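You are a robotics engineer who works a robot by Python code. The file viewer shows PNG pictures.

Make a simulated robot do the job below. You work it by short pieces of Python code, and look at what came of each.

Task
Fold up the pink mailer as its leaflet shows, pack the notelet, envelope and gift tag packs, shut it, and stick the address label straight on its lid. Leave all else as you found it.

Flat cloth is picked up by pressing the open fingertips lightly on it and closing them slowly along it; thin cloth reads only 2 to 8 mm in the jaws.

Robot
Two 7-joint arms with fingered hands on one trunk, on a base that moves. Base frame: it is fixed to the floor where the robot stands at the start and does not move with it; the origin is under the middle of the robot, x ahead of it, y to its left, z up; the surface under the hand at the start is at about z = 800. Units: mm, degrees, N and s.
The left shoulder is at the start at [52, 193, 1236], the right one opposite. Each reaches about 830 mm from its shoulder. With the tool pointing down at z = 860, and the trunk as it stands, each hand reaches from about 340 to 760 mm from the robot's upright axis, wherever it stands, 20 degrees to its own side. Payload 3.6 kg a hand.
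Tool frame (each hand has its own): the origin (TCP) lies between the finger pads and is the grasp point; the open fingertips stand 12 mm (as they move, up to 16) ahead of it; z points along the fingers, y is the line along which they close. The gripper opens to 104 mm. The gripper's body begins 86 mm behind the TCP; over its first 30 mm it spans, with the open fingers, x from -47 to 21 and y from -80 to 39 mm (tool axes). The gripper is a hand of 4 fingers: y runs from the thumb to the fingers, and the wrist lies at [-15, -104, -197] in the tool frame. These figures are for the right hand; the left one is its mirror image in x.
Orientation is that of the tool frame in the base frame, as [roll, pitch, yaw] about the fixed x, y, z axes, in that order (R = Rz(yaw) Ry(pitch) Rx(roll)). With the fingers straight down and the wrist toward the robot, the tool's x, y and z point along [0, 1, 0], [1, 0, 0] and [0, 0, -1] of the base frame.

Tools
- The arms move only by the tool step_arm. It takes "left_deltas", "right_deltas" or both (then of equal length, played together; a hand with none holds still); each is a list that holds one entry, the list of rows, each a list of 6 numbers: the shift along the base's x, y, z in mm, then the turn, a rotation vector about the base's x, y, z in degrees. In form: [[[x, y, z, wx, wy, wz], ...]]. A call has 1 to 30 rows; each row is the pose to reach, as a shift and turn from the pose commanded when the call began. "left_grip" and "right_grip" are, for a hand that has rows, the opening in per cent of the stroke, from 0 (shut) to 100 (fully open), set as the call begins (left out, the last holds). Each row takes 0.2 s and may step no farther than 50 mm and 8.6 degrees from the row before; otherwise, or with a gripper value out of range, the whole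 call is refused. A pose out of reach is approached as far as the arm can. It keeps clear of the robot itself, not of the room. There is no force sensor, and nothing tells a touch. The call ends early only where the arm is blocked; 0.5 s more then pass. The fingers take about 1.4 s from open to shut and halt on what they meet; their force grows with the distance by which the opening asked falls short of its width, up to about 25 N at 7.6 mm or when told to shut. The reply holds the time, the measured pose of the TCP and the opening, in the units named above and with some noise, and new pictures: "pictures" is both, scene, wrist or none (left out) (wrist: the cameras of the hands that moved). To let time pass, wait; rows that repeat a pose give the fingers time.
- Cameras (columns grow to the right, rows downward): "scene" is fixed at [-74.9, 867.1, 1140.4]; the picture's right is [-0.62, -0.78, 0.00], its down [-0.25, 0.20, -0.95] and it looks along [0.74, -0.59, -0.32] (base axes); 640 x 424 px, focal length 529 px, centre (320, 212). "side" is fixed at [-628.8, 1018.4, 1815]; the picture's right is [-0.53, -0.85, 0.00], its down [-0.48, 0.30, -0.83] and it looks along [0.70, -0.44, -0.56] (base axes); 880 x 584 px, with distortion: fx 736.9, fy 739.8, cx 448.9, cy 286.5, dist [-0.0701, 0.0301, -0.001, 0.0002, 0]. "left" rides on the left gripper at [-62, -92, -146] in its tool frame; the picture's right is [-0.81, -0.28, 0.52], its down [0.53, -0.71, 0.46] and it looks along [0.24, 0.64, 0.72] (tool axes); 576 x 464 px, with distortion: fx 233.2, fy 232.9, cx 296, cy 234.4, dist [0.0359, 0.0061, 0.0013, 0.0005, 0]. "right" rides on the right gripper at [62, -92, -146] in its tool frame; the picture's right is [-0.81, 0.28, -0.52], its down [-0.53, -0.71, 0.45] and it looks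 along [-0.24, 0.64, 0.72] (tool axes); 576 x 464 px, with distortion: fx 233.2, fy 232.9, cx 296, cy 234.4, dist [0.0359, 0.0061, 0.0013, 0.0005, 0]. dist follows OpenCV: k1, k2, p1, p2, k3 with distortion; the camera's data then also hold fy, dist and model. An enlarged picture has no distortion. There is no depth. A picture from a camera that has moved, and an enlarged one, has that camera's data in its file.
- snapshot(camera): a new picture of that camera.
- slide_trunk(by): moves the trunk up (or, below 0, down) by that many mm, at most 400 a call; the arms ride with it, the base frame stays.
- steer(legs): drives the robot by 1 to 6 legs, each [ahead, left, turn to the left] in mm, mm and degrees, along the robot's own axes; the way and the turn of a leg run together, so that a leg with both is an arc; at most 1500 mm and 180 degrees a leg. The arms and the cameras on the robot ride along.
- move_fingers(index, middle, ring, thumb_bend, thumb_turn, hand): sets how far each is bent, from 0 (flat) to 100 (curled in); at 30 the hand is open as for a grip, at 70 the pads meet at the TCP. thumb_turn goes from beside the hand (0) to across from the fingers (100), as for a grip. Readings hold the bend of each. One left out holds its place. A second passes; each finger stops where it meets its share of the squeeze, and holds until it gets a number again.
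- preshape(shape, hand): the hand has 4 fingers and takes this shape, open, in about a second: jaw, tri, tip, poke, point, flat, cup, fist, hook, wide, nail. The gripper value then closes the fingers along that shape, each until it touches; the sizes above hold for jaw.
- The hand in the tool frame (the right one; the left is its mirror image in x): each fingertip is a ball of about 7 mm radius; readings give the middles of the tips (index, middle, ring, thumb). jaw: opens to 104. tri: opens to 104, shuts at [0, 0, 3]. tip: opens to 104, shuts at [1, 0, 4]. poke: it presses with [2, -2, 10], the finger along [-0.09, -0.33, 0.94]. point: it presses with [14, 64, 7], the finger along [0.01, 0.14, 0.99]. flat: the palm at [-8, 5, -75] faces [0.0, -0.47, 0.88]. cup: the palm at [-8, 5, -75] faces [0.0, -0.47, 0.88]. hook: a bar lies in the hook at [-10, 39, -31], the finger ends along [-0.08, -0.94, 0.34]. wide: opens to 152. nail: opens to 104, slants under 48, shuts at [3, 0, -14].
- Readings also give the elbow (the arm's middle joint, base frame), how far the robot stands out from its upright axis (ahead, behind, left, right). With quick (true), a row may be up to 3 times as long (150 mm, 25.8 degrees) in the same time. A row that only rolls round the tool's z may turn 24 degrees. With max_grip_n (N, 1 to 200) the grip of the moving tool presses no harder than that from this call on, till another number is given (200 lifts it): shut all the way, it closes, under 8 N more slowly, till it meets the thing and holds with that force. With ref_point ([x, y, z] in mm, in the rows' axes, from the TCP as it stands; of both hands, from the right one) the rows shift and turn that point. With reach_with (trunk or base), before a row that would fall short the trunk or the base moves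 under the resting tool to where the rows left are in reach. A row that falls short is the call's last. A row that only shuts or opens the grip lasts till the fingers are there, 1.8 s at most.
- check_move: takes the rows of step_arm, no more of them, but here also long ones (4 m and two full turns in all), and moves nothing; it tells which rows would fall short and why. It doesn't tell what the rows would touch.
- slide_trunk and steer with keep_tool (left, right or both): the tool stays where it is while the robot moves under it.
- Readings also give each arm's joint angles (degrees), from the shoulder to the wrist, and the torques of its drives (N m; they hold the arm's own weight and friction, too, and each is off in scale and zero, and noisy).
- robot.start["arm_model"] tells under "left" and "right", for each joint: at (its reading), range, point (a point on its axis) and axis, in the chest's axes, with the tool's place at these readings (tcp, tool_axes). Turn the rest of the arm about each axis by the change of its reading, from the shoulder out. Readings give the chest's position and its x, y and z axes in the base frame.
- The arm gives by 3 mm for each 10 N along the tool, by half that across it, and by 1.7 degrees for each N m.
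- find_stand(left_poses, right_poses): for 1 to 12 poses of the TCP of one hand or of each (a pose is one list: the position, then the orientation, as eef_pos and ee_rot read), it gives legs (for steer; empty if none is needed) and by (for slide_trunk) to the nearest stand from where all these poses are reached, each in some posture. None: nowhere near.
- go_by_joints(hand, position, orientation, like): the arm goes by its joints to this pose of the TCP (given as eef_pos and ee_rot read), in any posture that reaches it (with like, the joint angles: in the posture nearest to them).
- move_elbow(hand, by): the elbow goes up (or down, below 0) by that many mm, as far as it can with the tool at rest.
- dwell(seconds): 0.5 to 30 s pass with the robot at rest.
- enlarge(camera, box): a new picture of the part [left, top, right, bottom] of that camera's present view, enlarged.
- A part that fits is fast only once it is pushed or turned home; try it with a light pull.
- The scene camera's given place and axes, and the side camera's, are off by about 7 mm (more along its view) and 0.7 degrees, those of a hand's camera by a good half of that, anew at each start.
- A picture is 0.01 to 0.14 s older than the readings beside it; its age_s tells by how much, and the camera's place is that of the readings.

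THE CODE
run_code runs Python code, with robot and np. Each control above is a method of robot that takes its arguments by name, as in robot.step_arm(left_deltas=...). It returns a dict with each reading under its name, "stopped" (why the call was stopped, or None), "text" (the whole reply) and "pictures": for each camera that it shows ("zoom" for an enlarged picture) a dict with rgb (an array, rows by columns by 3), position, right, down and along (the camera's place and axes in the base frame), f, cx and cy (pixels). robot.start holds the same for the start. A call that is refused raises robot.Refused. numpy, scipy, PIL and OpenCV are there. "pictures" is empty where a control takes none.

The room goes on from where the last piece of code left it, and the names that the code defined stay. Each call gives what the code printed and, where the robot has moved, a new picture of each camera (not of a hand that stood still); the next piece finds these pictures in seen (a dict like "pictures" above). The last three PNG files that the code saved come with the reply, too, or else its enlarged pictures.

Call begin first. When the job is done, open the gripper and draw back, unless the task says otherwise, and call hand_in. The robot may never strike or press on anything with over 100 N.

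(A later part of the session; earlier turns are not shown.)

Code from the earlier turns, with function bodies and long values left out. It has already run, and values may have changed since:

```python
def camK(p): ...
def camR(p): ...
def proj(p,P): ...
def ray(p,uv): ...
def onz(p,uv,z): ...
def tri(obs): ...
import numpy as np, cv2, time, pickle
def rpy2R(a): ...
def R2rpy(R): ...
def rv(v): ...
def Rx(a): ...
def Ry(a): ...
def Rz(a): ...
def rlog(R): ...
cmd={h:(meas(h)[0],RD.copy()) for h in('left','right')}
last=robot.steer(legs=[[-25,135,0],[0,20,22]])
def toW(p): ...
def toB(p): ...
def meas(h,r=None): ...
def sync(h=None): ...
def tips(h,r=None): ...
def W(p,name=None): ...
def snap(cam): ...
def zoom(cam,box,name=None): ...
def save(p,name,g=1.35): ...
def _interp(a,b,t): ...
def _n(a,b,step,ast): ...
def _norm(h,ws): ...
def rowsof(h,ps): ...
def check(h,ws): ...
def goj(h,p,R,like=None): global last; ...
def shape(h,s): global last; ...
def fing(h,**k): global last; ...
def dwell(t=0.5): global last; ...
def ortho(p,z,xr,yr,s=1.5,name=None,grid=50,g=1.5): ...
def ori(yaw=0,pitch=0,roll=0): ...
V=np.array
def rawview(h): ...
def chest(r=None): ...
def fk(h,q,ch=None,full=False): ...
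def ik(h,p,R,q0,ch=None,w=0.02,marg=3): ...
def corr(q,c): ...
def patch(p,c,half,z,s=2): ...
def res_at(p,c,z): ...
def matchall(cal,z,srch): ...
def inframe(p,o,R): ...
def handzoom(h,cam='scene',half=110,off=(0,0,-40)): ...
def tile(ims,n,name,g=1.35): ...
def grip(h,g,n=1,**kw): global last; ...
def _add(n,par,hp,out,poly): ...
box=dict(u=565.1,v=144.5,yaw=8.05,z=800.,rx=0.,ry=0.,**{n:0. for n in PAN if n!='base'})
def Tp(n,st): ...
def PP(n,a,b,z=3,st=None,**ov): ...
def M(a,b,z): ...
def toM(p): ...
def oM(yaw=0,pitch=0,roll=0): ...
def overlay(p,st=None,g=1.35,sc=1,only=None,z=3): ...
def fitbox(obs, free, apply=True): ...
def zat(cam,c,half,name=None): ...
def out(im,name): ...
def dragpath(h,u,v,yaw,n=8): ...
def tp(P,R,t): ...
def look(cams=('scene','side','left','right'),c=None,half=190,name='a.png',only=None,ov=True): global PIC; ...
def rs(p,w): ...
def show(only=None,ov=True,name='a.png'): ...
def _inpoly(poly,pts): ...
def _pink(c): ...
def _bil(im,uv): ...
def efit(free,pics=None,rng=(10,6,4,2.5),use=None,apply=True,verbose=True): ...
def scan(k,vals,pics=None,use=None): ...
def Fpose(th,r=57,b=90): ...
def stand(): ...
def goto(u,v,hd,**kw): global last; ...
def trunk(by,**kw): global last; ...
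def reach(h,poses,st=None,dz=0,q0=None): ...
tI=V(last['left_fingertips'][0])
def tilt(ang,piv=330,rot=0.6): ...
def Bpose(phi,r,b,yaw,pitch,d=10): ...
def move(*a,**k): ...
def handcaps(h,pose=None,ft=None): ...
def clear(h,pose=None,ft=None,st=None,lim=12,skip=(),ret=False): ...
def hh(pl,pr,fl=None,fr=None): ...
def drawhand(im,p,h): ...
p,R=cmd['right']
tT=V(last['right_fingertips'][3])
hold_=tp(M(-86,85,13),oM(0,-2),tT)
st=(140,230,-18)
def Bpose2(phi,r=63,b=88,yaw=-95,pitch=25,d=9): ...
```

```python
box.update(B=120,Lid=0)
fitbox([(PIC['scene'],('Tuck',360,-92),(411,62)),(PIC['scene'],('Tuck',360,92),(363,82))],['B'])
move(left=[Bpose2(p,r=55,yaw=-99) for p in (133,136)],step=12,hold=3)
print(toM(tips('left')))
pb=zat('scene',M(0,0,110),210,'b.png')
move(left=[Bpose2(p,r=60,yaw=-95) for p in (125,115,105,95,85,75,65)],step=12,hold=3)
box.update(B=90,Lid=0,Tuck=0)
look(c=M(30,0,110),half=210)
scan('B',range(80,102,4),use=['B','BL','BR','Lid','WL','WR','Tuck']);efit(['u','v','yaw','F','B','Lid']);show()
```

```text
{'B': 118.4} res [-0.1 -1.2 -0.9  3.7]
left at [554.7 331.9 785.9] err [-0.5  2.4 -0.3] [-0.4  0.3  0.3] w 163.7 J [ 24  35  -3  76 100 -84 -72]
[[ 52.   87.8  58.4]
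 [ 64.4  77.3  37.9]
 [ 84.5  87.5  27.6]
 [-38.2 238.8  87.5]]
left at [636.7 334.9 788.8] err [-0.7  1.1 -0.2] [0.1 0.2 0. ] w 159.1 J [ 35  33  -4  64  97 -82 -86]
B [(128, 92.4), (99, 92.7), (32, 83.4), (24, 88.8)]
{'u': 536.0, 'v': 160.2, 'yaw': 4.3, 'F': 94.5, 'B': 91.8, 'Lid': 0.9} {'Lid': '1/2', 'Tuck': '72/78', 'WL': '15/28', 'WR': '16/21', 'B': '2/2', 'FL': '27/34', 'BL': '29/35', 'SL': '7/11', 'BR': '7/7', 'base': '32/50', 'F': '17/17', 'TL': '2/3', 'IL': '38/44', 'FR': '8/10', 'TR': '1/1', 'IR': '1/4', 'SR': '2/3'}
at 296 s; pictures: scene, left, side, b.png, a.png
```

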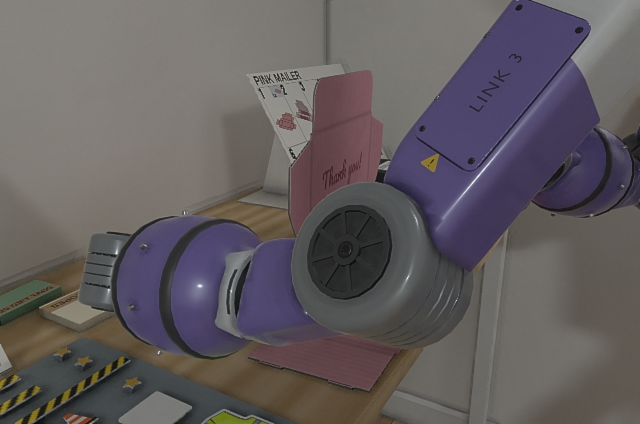

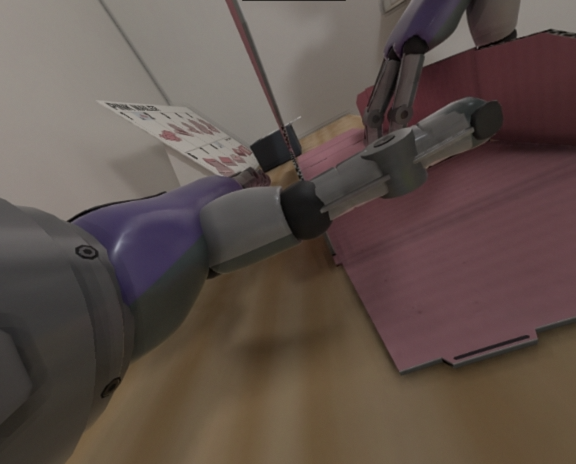

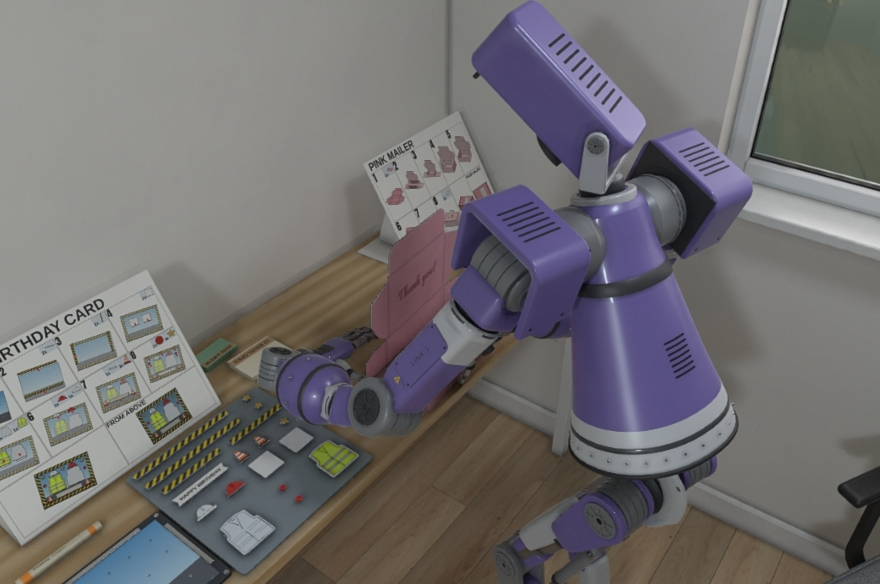

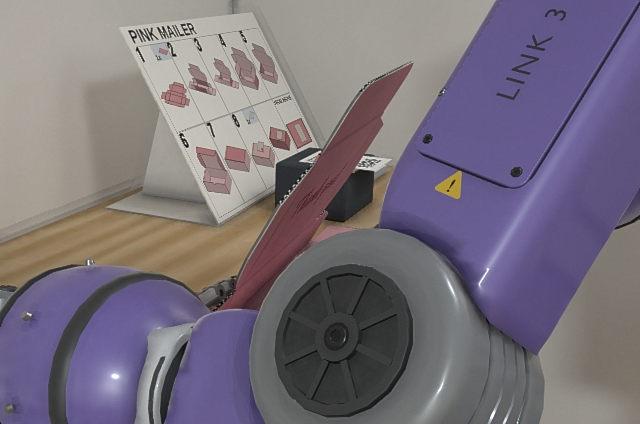

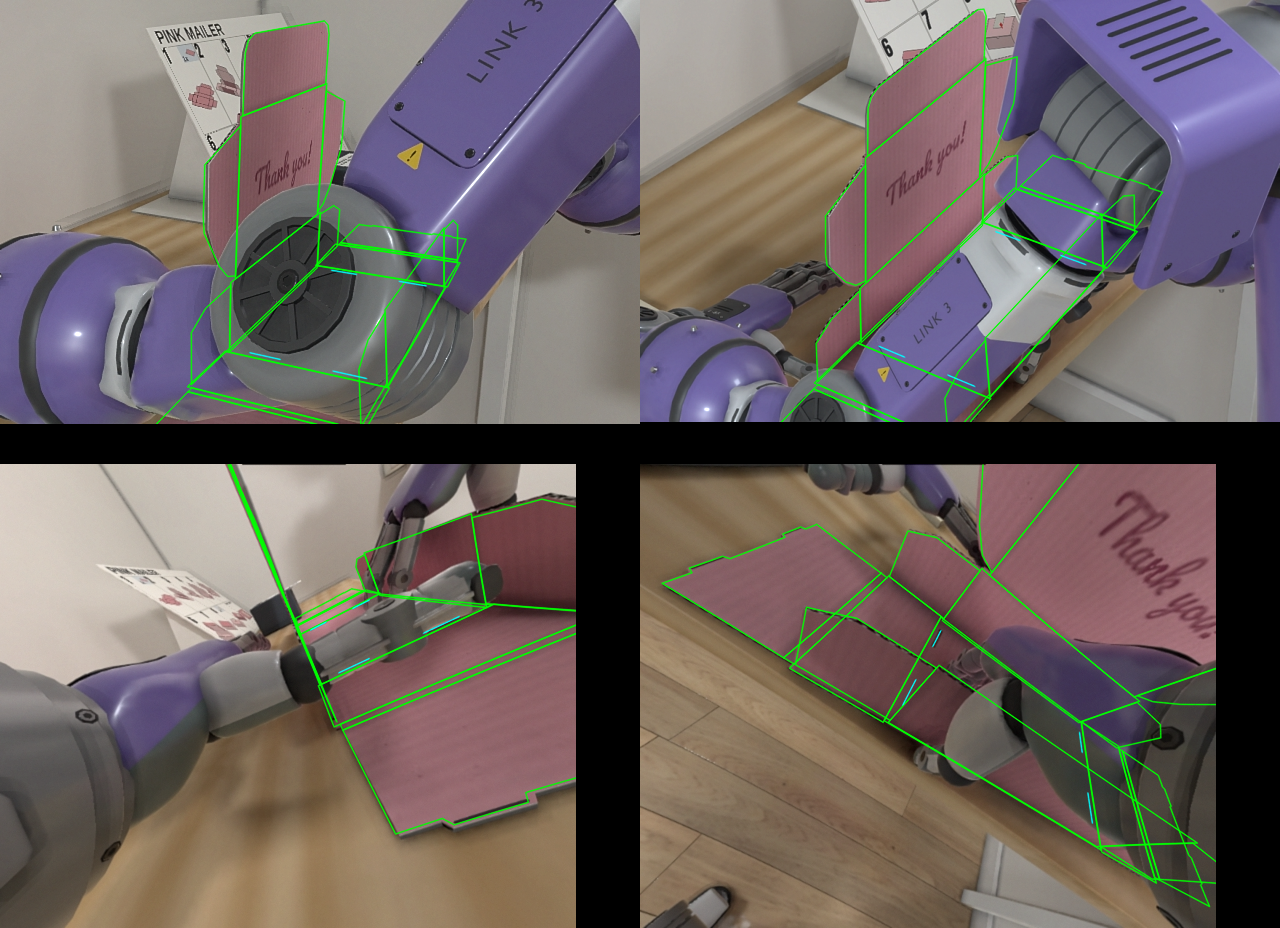

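```python
p,R=cmd['right']
move(left=[Bpose2(60,90,230,-90,20,20),tp(M(60,290,140),oM(-75,10),tI)],right=[(p+[0,0,40],R),(p+[0,0,115],R)],step=25)
move(right=(M(-70,-30,140),oM(40,0)))
shape('right','jaw'); shape('left','point'); fing('left',index=0); dwell(1.5); print(last['left_fingertips'])
goto(110,160,0)
tI=V(last['left_fingertips'][0])
move(right=(M(-12,-25,120),oM(82)),left=tp(M(-60,260,130),oM(-70,0),tI),hold=1)
move(right=(M(-12,-25,30),oM(82)),step=25)
move(right=(M(-12,-25,8),oM(82)),step=8,hold=1)
def earpose(e,psi,r=55,z=33,d=9,yaw=None,pitch=-2):
    f=1 if e[0]=='B' else -1; s=1 if e[1]=='L' else -1
    P=PP(e,f*(76.5+z-1.5),s*(115.5+r),1.5-d,**{e:psi,e[0]:90})
    if yaw is None: yaw=np.interp(psi,[0,60,120],[-98,-90,-75]) if f>0 else np.interp(psi,[0,60,120],[-55,-70,-92])
    return tp(P,oM(s*yaw,pitch),tI*[s,1,1] if tI[0]<0 else tI*[-s,1,1])
for e in('FL','BL'):
    for psi in(-10,30,60,90,122): print(e,psi,clear('left',earpose(e,psi),st=dict(box,**{e:max(psi,0)}),lim=14),hh(earpose(e,psi),None))
    reach('left',[earpose(e,psi) for psi in(-15,60,122)])
look(c=M(0,30,80),half=200); efit(['u','v','yaw','F','B','Lid']); show()
```

```text
left at [554.4 543.9 899.5] err [-1.1  1.  -0. ] [ 0.1  0.  -0.3] w 158.8 J [-14  48  42 102 101 -79 -72]
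right at [454.3 234.4 922.7] err [-0.5 -1.4 -1.9] [0.1 0.  0. ] w 65.3 J [  48    4  -70  129    0 -111   51]
right at [470.  125.8 941.8] err [1.6 0.7 1.8] [-0.  0.  0.] w 65.3 J [ 56  34 -52 133  47 -81  12]
right jaw [32.0, 30.0, 30.0, 33.0, 97.0] [[6.0, 57.1, 3.4], [-10.5, 59.4, 3.1], [-27.5, 59.7, 0.9], [-1.4, -59.0, 2.1]]
left point [27.0, 96.0, 97.0, 94.0, 65.0] [[-14.3, 63.9, -1.8], [10.3, -8.2, -52.1], [25.9, -10.7, -58.0], [-20.0, 26.0, -21.0]]
left [2.0, 100.0, 100.0, 98.0, 87.0] [[-10.5, 92.7, -20.3], [9.8, -6.9, -56.6], [25.8, -10.6, -61.8], [-17.5, 30.1, -26.2]]
[[-12.4, 97.9, -26.8], [9.8, -6.9, -56.6], [25.8, -10.6, -61.8], [-17.5, 30.1, -26.2]]
stand [107.4 162.5   0.1] None []
left at [425.3 511.3 901.7] err [-2.4  2.  -1.5] [-0.3  0.2  0.1] w 53.3 J [ -7  57  26 114  94 -76 -61]
right at [524.8 135.9 922. ] err [-1.1  1.5  2. ] [ 0.2 -0.1  0. ] w 103.7 J [ 64  34 -52 109  74 -74 -30]
right at [524.7 134.8 832.4] err [-1.2  0.4  2.4] [ 0.2 -0.   0. ] w 103.7 J [ 57  33 -55 100  70 -65 -40]
right at [524.3 135.3 814.2] err [-1.5  0.9  6.2] [ 1.  -0.5  0. ] w 102.8 J [ 55  32 -55  97  70 -63 -43]
FL -10 FL-i3:12 ('i3', 'i3', 146)
FL 30 FL-i3:3 FL-i2:11 ('i3', 'm2', 128)
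FL 60 FL-i3:2 FL-i2:11 ('i3', 'm2', 104)
FL 90 FL-i3:1 FL-i2:10 ('i3', 'm2', 75)
FL 122 FL-i3:-1 FL-i2:7 ('i3', 'm2', 49)
left tcp [371.4 403.  809.2] err 0.0 [-14  35  12 129  58 -66 -42] elbow [  36.1  537.6 1015.1] wrist [ 321.3  487.9 1010. ]
left tcp [462.  403.3 809.4] err 0.0 [ 13  38   0 111  66 -77 -54] elbow [150.7 545.5 989.7] wrist [ 435.7  498.2 1010.2]
left tcp [512.3 351.3 809.5] err 0.0 [ 33  32 -14  97  67 -88 -69] elbow [242.6 513.3 981.2] wrist [ 523.4  449.2 1010.3]
BL -10 BL-i3:11 BL-i2:13 ('i3', 'm2', 142)
BL 30 BL-i3:1 BL-i2:7 ('i3', 'm2', 124)
BL 60 BL-i3:1 BL-i2:10 ('i3', 'm2', 101)
BL 90 BL-i3:0 BL-i2:10 ('i3', 'm2', 73)
BL 122 BL-i3:0 BL-i2:8 ('i3', 'm2', 44)
left tcp [641.4 431.3 809.6] err 0.1 [  66   25  -17   43   64  -93 -101] elbow [ 380.8  478.  1054.9] wrist [ 662.6  527.5 1010.4]
left tcp [562.9 412.6 809.5] err 0.0 [ 42  30  -8  80  66 -93 -80] elbow [281.6 506.7 993.3] wrist [ 570.6  510.8 1010.3]
left tcp [533.  353.2 809.6] err 0.0 [ 30  24  -5  99  56 -87 -59] elbow [231.4 480.3 960.3] wrist [ 515.   450.1 1010.4]
{'u': 536.0, 'v': 159.0, 'yaw': 4.4, 'F': 94.8, 'B': 91.5, 'Lid': 1.3} {'base': '98/105', 'FL': '44/61', 'BL': '32/44', 'SL': '31/35', 'TL': '3/3', 'IL': '37/54', 'F': '38/56', 'B': '2/2', 'Tuck': '19/22', 'WL': '18/38', 'FR': '23/36', 'BR': '1/2', 'SR': '7/9', 'WR': '26/30', 'Lid': '1/2', 'IR': '5/5'}
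at 312 s; pictures: scene, right, left, side, a.png
```

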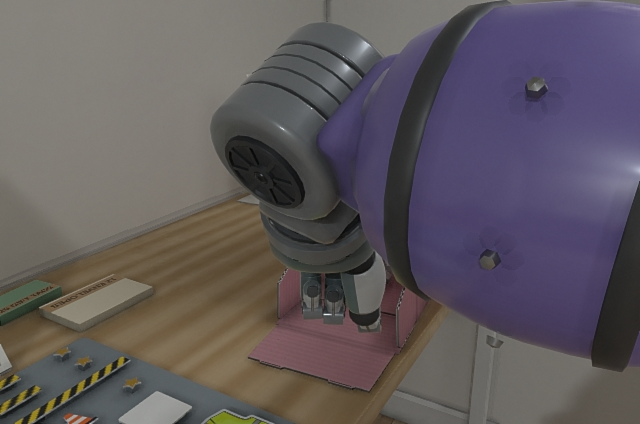

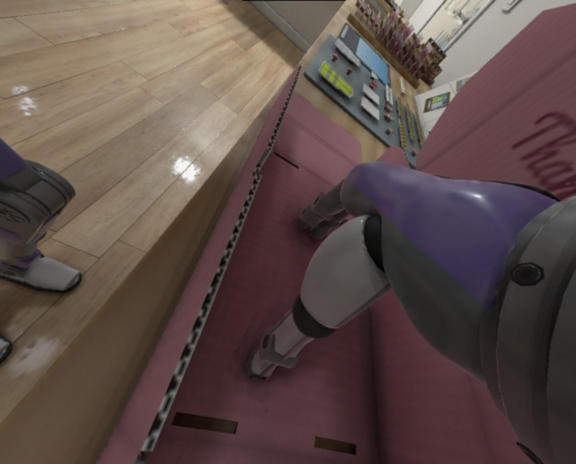

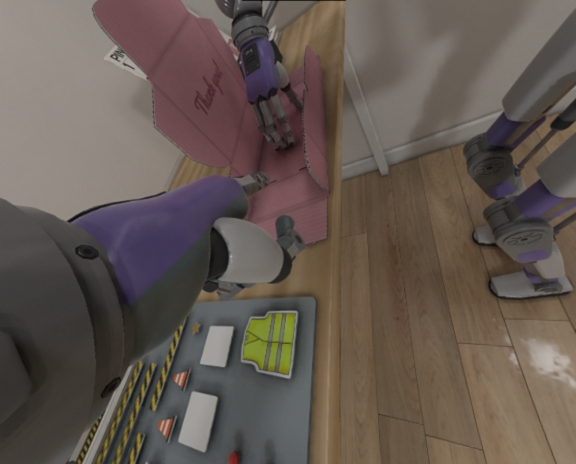

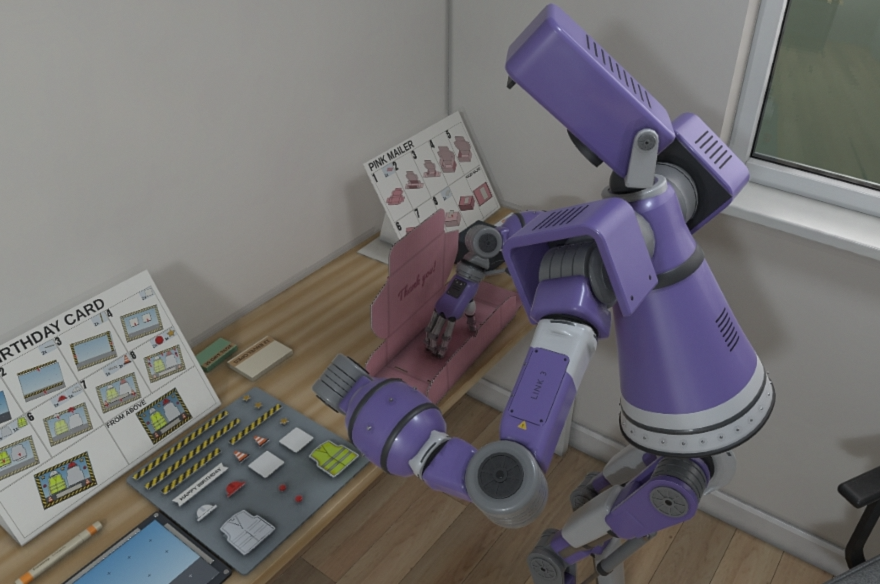

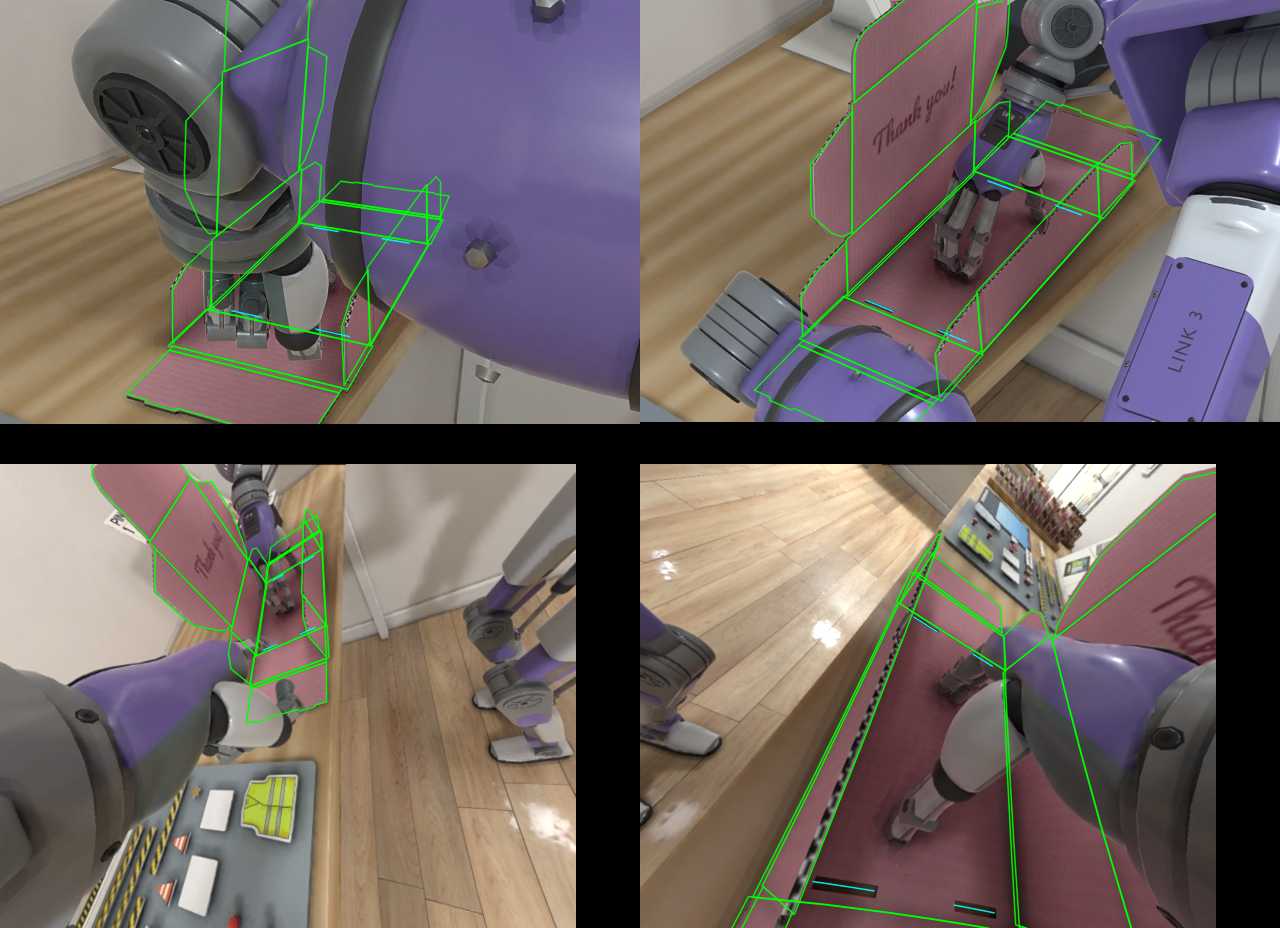

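```python
def up(P,dz): return (P[0]+[0,0,dz],P[1])
s0=earpose('FL',-18)
move(left=[up(s0,80),s0],step=30,hold=1)
move(left=[earpose('FL',p) for p in range(-8,118,10)]+[earpose('FL',117)],hold=2)
box['FL']=114
look(c=M(-20,110,40),half=110,name='b.png'); scan('FL',range(98,122,5)); show(name='b.png')
move(left=[earpose('FL',p) for p in(105,95,85,70,55)],hold=2)
move(left=up(earpose('FL',55,r=65,d=30),70),hold=1)
box['FL']=88
look(c=M(-20,110,40),half=110); efit(['u','v','yaw','F']); scan('FL',range(72,100,5)); show()
```

```text
left at [367.6 401.9 808.1] err [-0.9  1.9 -1.1] [-0.3  0.2 -0.1] w 53.3 J [-17  42   9 130  59 -59 -37]
left at [513.3 356.4 809.5] err [1.9 1.5 0. ] [-0.1 -0.   0.4] w 49.6 J [ 35  40 -22  98  74 -80 -66]
FL [(3, 111.0), (3, 93.4), (2, 110.3), (2, 97.8)]
left at [457.1 406.2 809.9] err [1.1 1.6 0.5] [ 0.1 -0.2 -0.2] w 51.1 J [ 11  48  -7 112  70 -66 -49]
left at [449.8 429.8 881.3] err [-0.7  2.5  2. ] [ 0.1 -0.2 -0.2] w 51.1 J [  8  55   4 120  79 -72 -44]
{'u': 535.6, 'v': 155.0, 'yaw': 3.4, 'F': 98.7} {'base': '2/5', 'FL': '3/3', 'BL': '0/2', 'WL': '6/6', 'FR': '6/10', 'F': '1/1', 'SL': '0/2', 'SR': '2/4', 'IR': '3/5', 'WR': '4/7', 'IL': '1/1'}
FL [(6, 97.1), (5, 94.2), (4, 97.4), (4, 73.6)]
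at 322 s; pictures: scene, right, left, side, b.png, a.png
```

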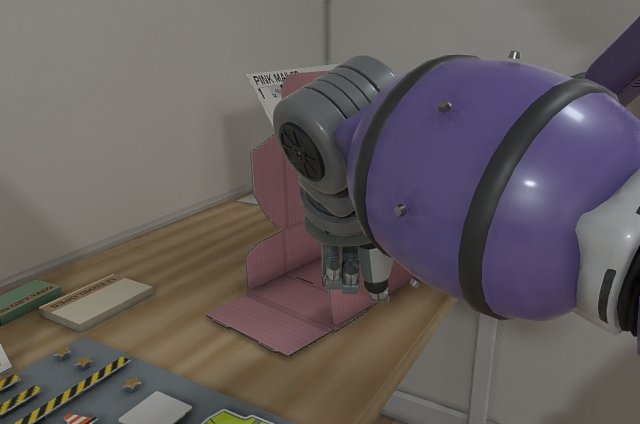

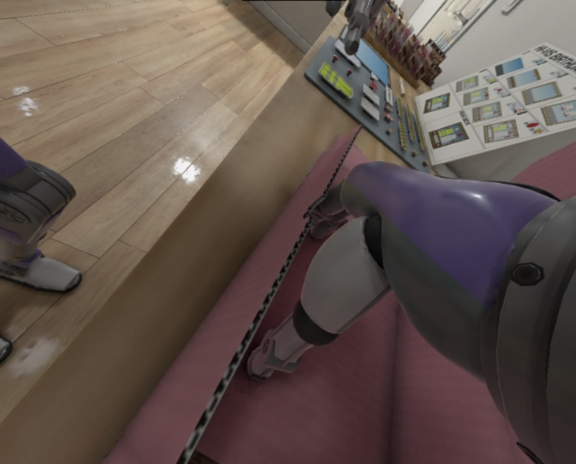

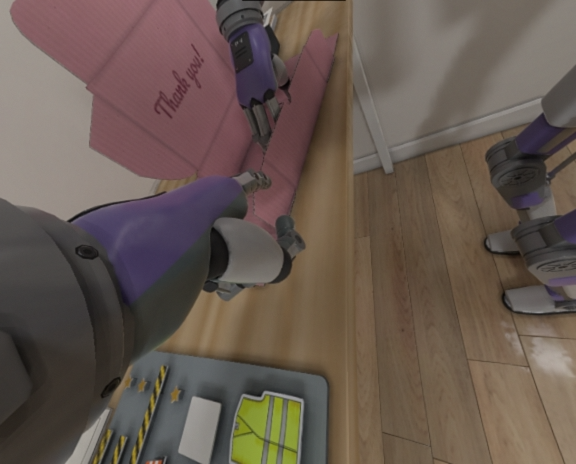

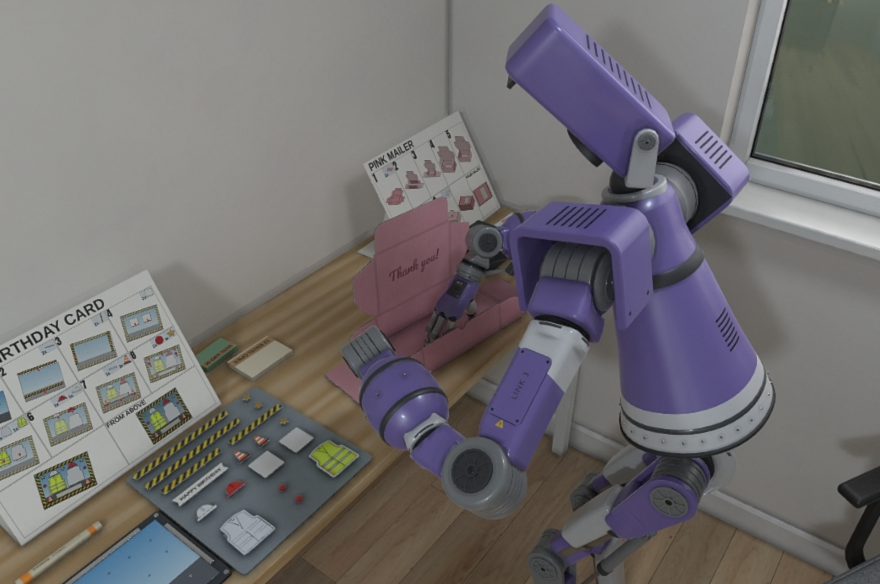

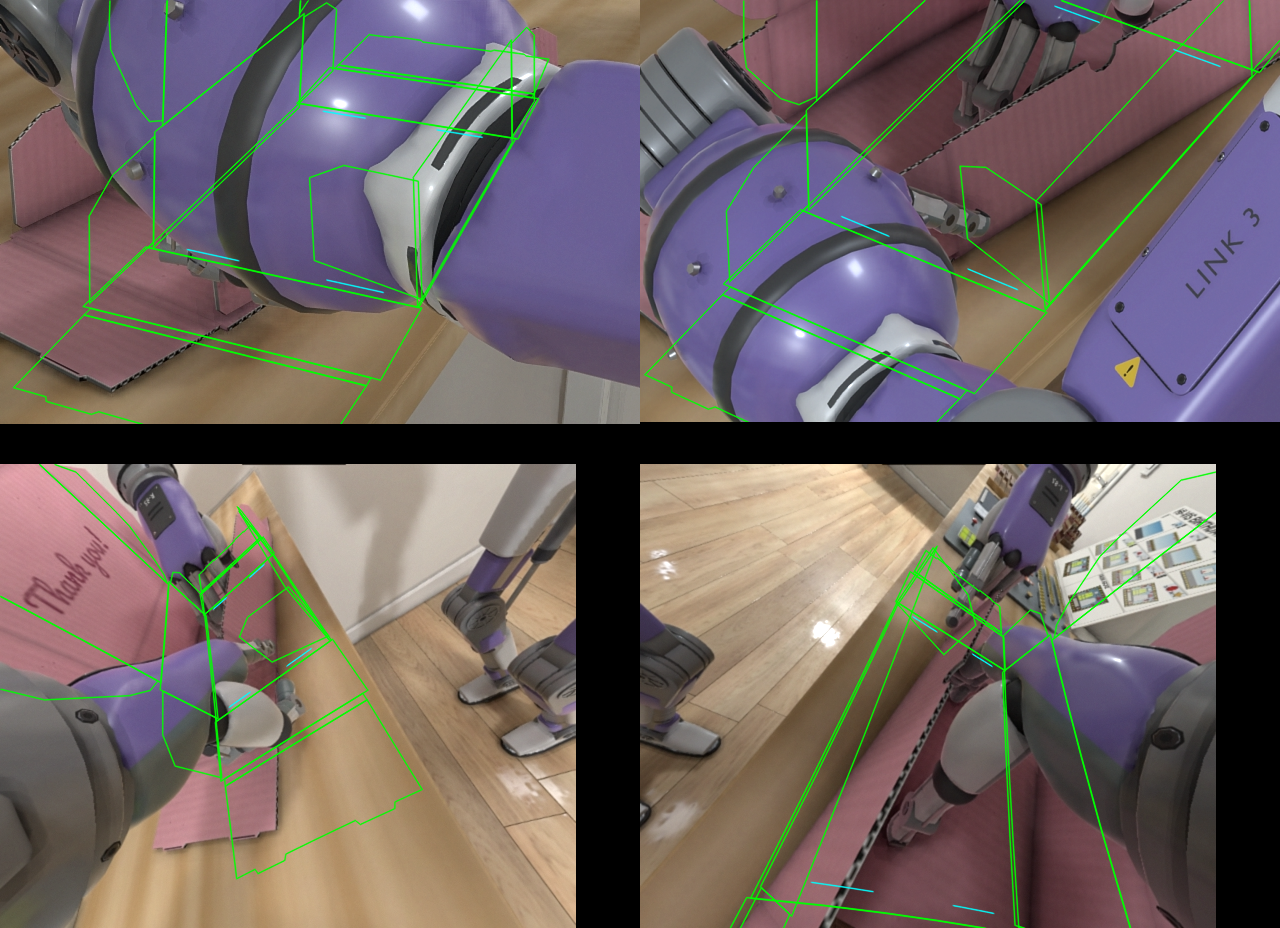

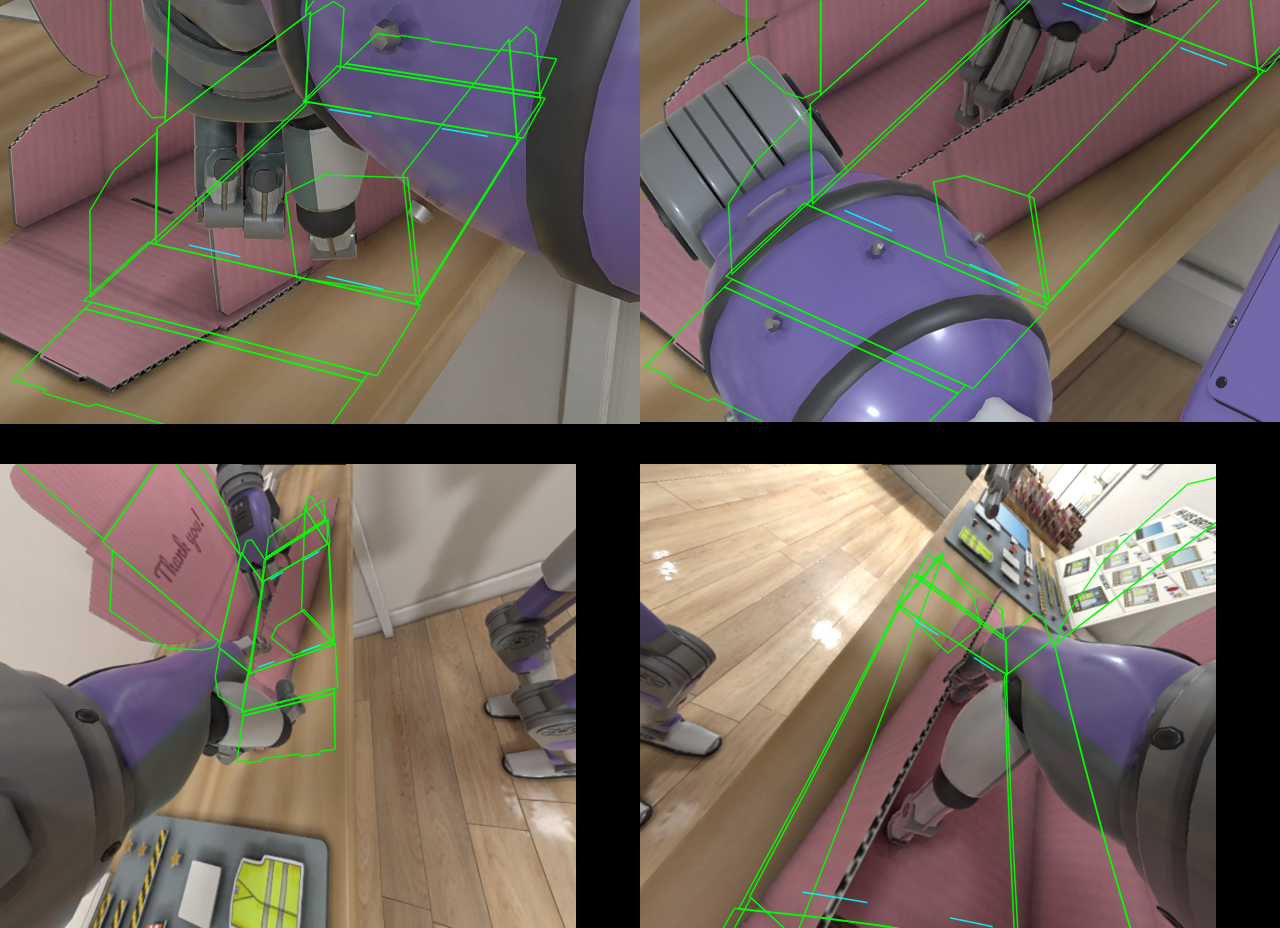

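```python
move(left=tp(M(0,330,110),oM(-85,10),tI),hold=2)
box.update(FL=0,F=95,yaw=-13,u=570,v=150)
look(c=M(0,30,80),half=200,ov=False)
sc=snap('scene')
fitbox([(sc,('IL',71,265),(206,316)),(sc,('IL',-71,265),(288,356)),(sc,('BL',80,187.5),(247,289)),(sc,('FL',-80,187.5),(334,330))],['u','v','yaw'])
efit(['u','v','yaw','F','B','Lid','FL']); show()
pz=zat('left',PP('FL',-80,150),45,'b.png')
```

```text
left at [517.2 580.  866.7] err [2.2 3.1 0.1] [-0.1 -0.   0. ] w 51.1 J [ 40  54  -6  63  99 -96 -98]
{'u': 569.4, 'v': 135.9, 'yaw': -10.2} res [-1.1 -0.8 -0.2  0.8  1.1  2.2  0.3 -2.2]
{'u': 568.6, 'v': 134.8, 'yaw': -10.6, 'F': 98.1, 'B': 88.0, 'Lid': 0.2, 'FL': 3.8} {'Lid': '1/1', 'Tuck': '16/17', 'WR': '23/27', 'base': '18/18', 'F': '66/70', 'B': '3/3', 'FL': '41/43', 'BL': '27/28', 'SL': '12/17', 'TL': '3/4', 'IL': '41/47', 'WL': '9/18', 'FR': '20/20', 'BR': '3/5', 'SR': '4/4'}
at 330 s; pictures: scene, left, side, a.png, b.png
```

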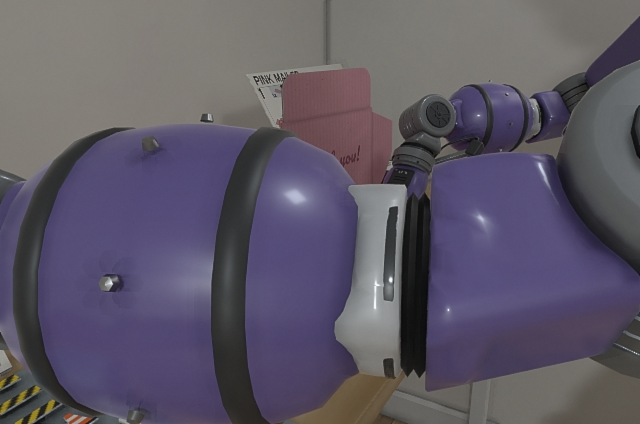

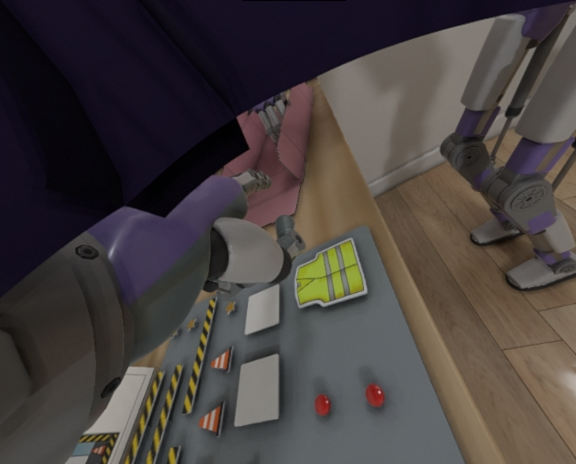

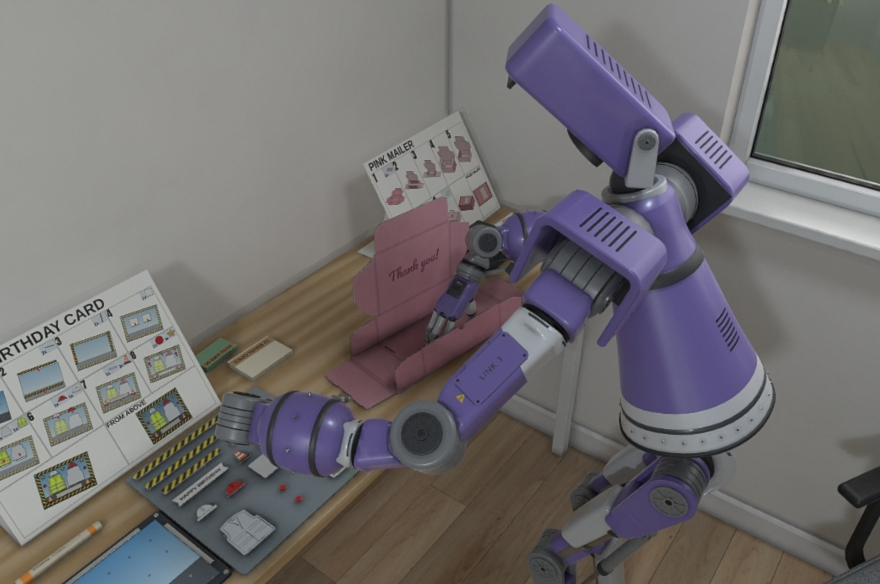

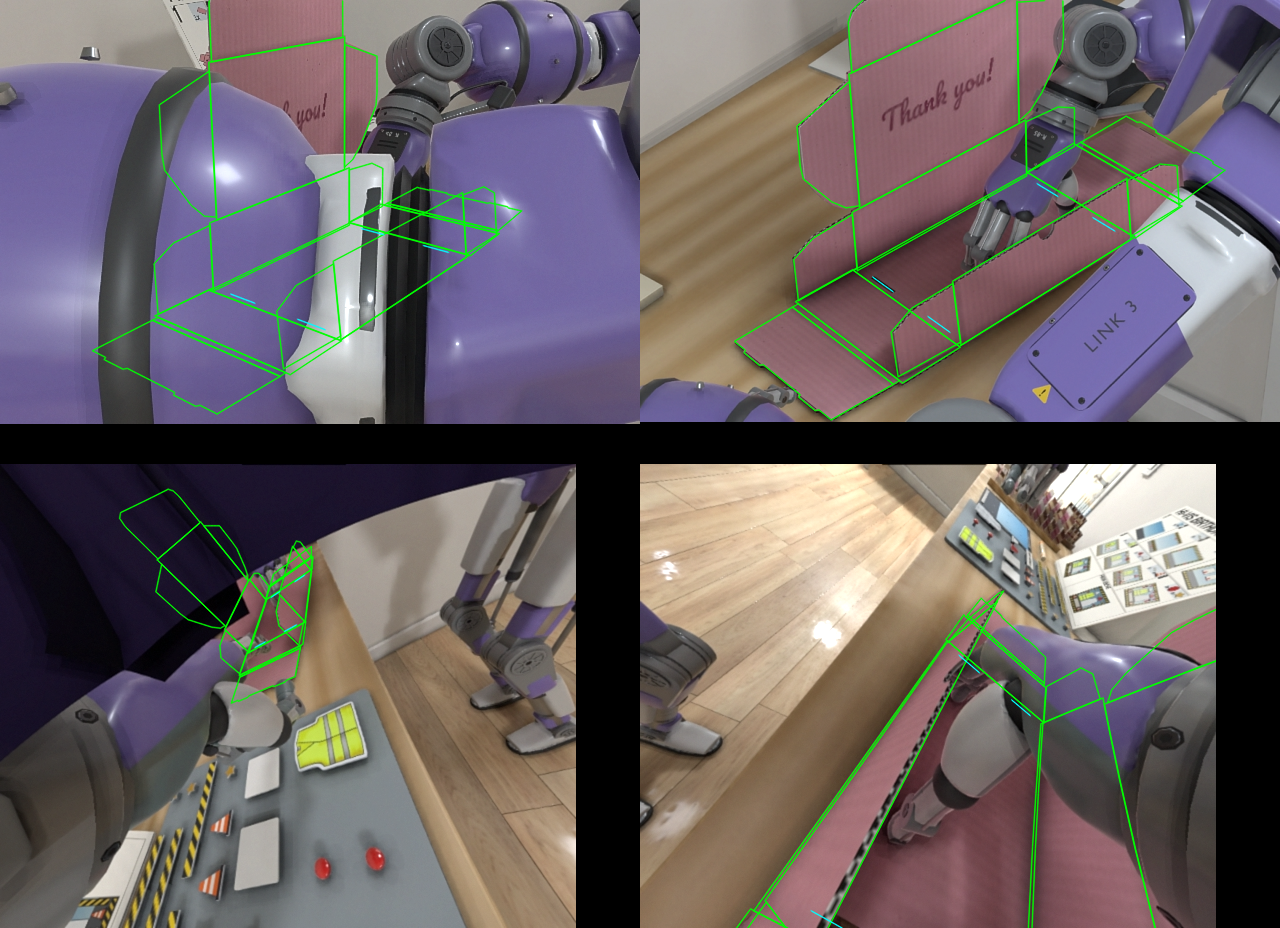

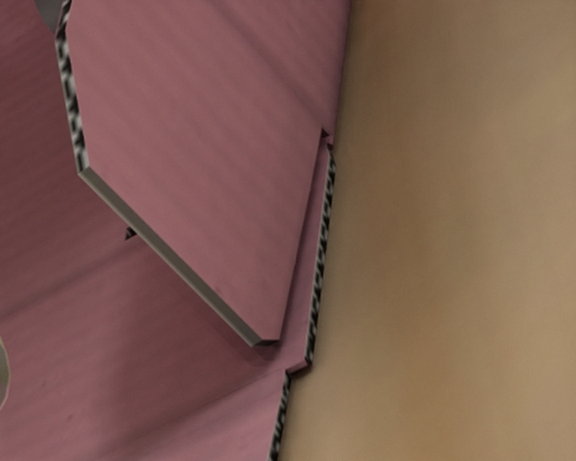

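```python
p,R=cmd['right']
move(left=[tp(M(-40,330,170),oM(-50,5),tI),((400,560,1000),ori(-20,10))],right=[(p+[0,0,25],R),(p+[-8,0,115],R)],step=25)
move(right=(M(-72,-45,118),oM(0,5)),rg=50,hold=1)
move(right=(M(-72,-45,52),oM(0,5)),step=20,hold=1)
grip('right',0,max_grip_n=10)
move(right=dragpath('right',528,172,2,10),hold=2)
box.update(u=528,v=172,yaw=2)
grip('right',45)
p,R=cmd['right']; move(right=(p+[0,0,70],R),hold=1)
look(c=M(0,0,80),half=200)
efit(['u','v','yaw'],rng=(15,10,6));efit(['u','v','yaw','F','B','Lid','FL']);show()
```

```text
left at [ 399.1  563.2 1001.1] err [-0.9  3.2  1.1] [0.3 0.2 0.2] w 51.1 J [-17  37  61 132  83 -77 -24]
right at [519.3 134.7 923.4] err [1.4 0.4 0.4] [-0.  -0.1  0. ] w 97.2 J [ 63  35 -51 110  73 -75 -29]
right at [488.6 105.3 917.8] err [-1.   1.5 -0.2] [0.1 0.2 0.1] w 51.9 J [  40   21  -53  135  -10 -111   60]
right at [490.1 107.1 852. ] err [0.6 3.3 0. ] [-0.  -0.1  0.3] w 51.9 J [ 35  24 -56 127 -14 -98  66]
right grip 0 w 0.9 [71.0, 71.0, 71.0, 67.0, 100.0] [[4.6, 2.8, 4.8], [-10.9, 2.6, 3.3], [-28.4, 1.1, 0.8], [-0.1, -11.3, 2.3]]
right at [457.8 124.5 852.8] err [ 0.2 -0.   0.8] [ 0.  -0.1 -0.2] w 0.0 J [ 34  27 -60 132 -13 -93  61]
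right grip 45 w 45.6 [52.0, 52.0, 52.0, 52.0, 100.0] [[6.4, 29.4, 4.3], [-11.4, 29.9, 4.0], [-28.0, 30.8, 1.8], [-0.2, -31.5, 3.3]]
right at [454.8 125.8 920.7] err [-2.8  1.3 -1.3] [ 0.1 -0.1 -0.2] w 45.6 J [  39   24  -57  141   -8 -107   56]
{'u': 529.9, 'v': 160.7, 'yaw': -6.4} {'base': '35/80', 'F': '49/99', 'B': '1/3', 'Tuck': '3/31', 'FL': '35/58', 'BL': '5/54', 'SL': '7/22', 'TL': '1/2', 'IL': '12/23', 'WL': '36/58', 'FR': '38/63', 'BR': '2/21', 'SR': '19/35', 'IR': '1/15', 'Lid': '0/2', 'TR': '0/1', 'WR': '16/26'}
{'u': 532.2, 'v': 159.2, 'yaw': -7.1, 'F': 94.3, 'B': 86.8, 'Lid': 1.7, 'FL': 3.2} {'base': '78/84', 'F': '48/71', 'B': '4/4', 'Tuck': '21/29', 'FL': '41/48', 'BL': '65/69', 'SL': '24/28', 'TL': '4/5', 'IL': '60/71', 'WL': '23/46', 'FR': '32/52', 'BR': '9/15', 'SR': '21/22', 'IR': '2/3', 'TR': '1/1', 'WR': '12/23', 'Lid': '0/1'}
at 347 s; pictures: scene, right, left, side, a.png
```

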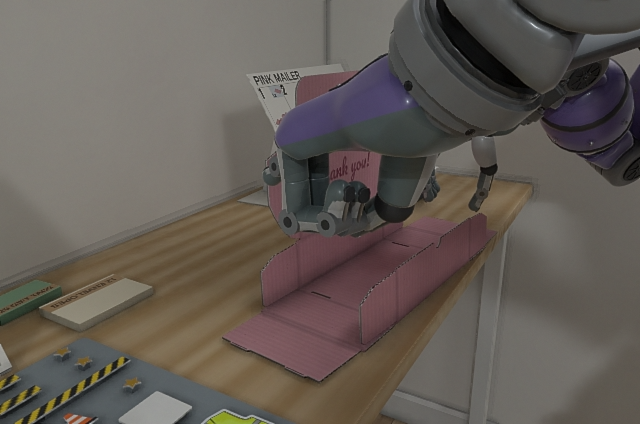

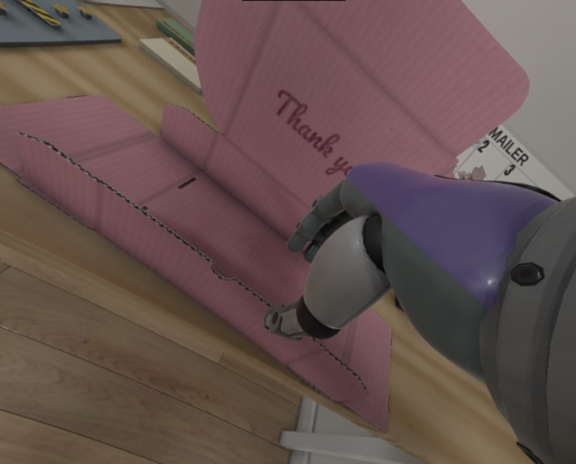

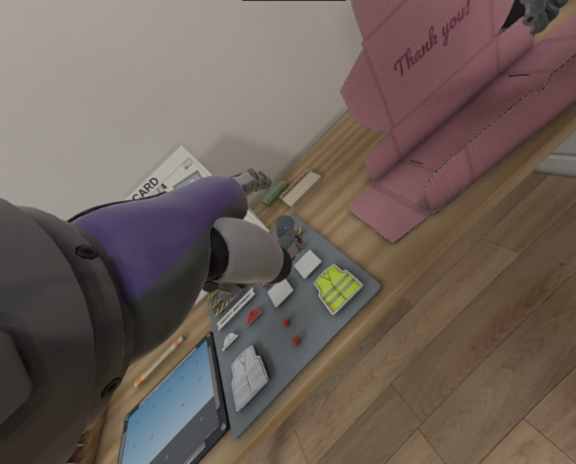

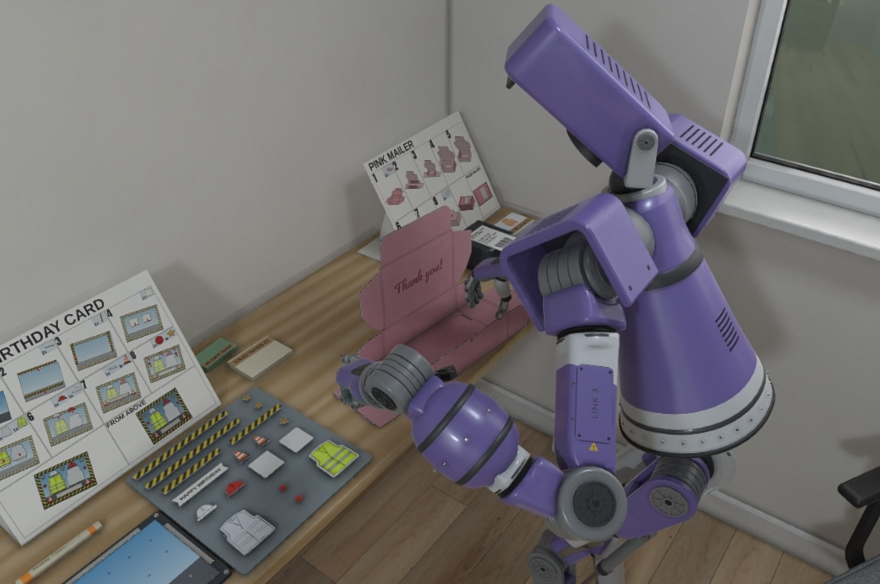

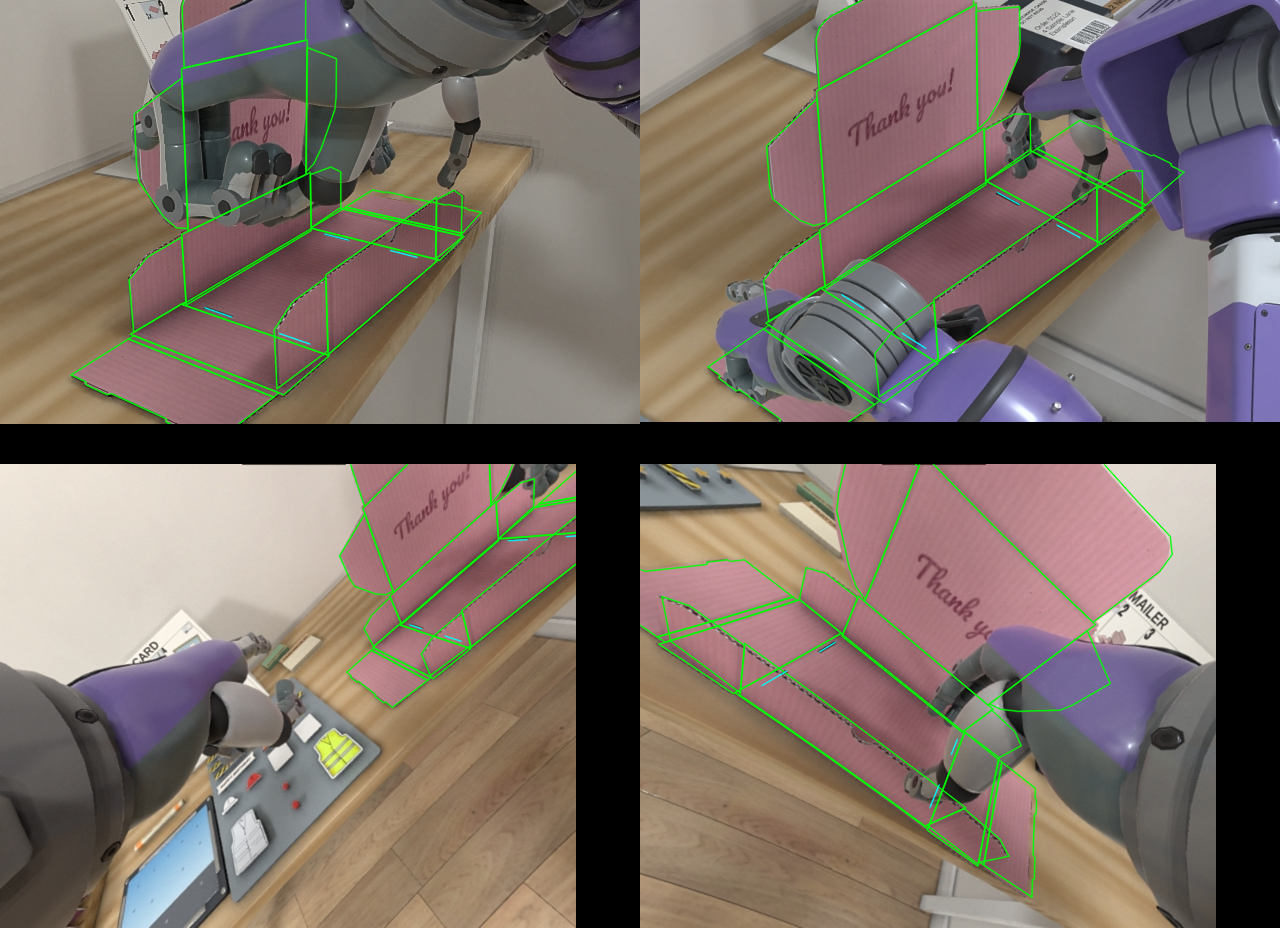

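```python
p,R=cmd['right']
move(right=[(p+[15,0,10],R),(M(-45,-10,130),oM(50))],left=((420,540,1000),ori(-35,5)),rg=100)
goto(122,205,-7)
move(right=(M(-48,5,120),oM(90)),left=tp(M(-60,260,130),oM(-60,0),tI),hold=1)
dwell(0.5)
look(c=M(0,0,80),half=200);efit(['u','v','yaw','F','B','Lid'])
def holdpose(h,a,b,z,lean,yaw=90):
    s=1 if h=='right' else -1
    R=rv(Rz(box['yaw'])@V([0,-lean,0.]))@oM(s*yaw)
    return tp(M(a,b,z),R,[0,0,3.5])
for a,lean in((-54,0),(-54,8),(-54,12),(-54,15)):
    print(a,lean,'F94:',clear('right',holdpose('right',a,5,10,lean),lim=6,skip=['base']),'| F87:',clear('right',holdpose('right',a,5,10,lean),st=dict(box,F=87),lim=6,skip=['base']))
print(clear('right',holdpose('right',-54,5,10,12),st=dict(box,F=87,FL=120),lim=20,skip=['base']))
```

```text
left at [ 419.4  541.7 1001. ] err [-0.6  1.7  1. ] [-0.   0.3  0.3] w 51.1 J [-14  49  53 127  89 -80 -30]
right at [486.2 157.8 930.9] err [-0.1  2.9  0.9] [-0.1  0.   0.3] w 96.4 J [ 51  30 -50 131  32 -86  25]
stand [124.1 202.   -7.1] None []
left at [476.7 519.3 902.8] err [-1.5 -0.3 -0.4] [-0.  -0.   0.2] w 51.1 J [-10  54  30 116  90 -76 -57]
right at [483.1 168.5 918.3] err [-2.1 -1.6 -1.7] [ 0.2 -0.   0.1] w 96.4 J [ 60  31 -54 117  68 -76 -24]
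{'u': 532.6, 'v': 158.9, 'yaw': -7.0, 'F': 94.5, 'B': 86.4, 'Lid': 2.5} {'FL': '40/41', 'SL': '14/18', 'TL': '4/4', 'IL': '43/48', 'base': '68/73', 'F': '67/71', 'B': '2/2', 'Lid': '1/2', 'Tuck': '16/19', 'BL': '25/31', 'WL': '11/31', 'BR': '9/9', 'WR': '0/2', 'FR': '17/19', 'SR': '10/10', 'IR': '0/2'}
-54 0 F94: F-i1:-1 F-i2:1 table-m3:2 F-t1:2 table-i3:3 table-t3:4 F-i3:5 | F87: table-m3:2 table-i3:3 table-t3:4
-54 8 F94: F-i1:-9 F-t1:-7 F-i2:-4 F-t2:-1 table-i3:3 F-i3:3 table-m3:4 table-t3:4 | F87: F-i1:-1 F-t1:2 F-i2:2 table-i3:3 table-m3:4 table-t3:4
-54 12 F94: F-t1:-11 F-i1:-9 F-i2:-7 F-t2:-5 table-i3:2 F-i3:2 F-m1:3 table-t3:4 table-m3:5 F-t3:6 F-palm:6 | F87: F-i1:-5 F-t1:-3 F-i2:-1 table-i3:2 F-t2:3 table-t3:4 table-m3:5 F-palm:5 F-i3:5
-54 15 F94: F-t1:-12 F-i1:-9 F-i2:-9 F-t2:-8 F-m1:0 F-i3:1 table-i3:2 table-t3:4 table-m3:5 F-t3:5 | F87: F-i1:-8 F-t1:-6 F-i2:-3 F-t2:0 table-i3:2 F-palm:3 table-t3:4 F-i3:4 table-m3:5
F-i1:-5 F-t1:-3 F-i2:-1 table-i3:2 F-t2:3 table-t3:4 table-m3:5 F-palm:5 F-i3:5 F-t3:10 FL-r3:11 FL-r2:11 table-r3:13 F-m1:13 FL-m2:15 F-m2:16 FL-m3:16 FL-r1:16 FL-m1:17 table-i2:19 table-m2:19
at 354 s; pictures: scene, right, left, side, a.png
```

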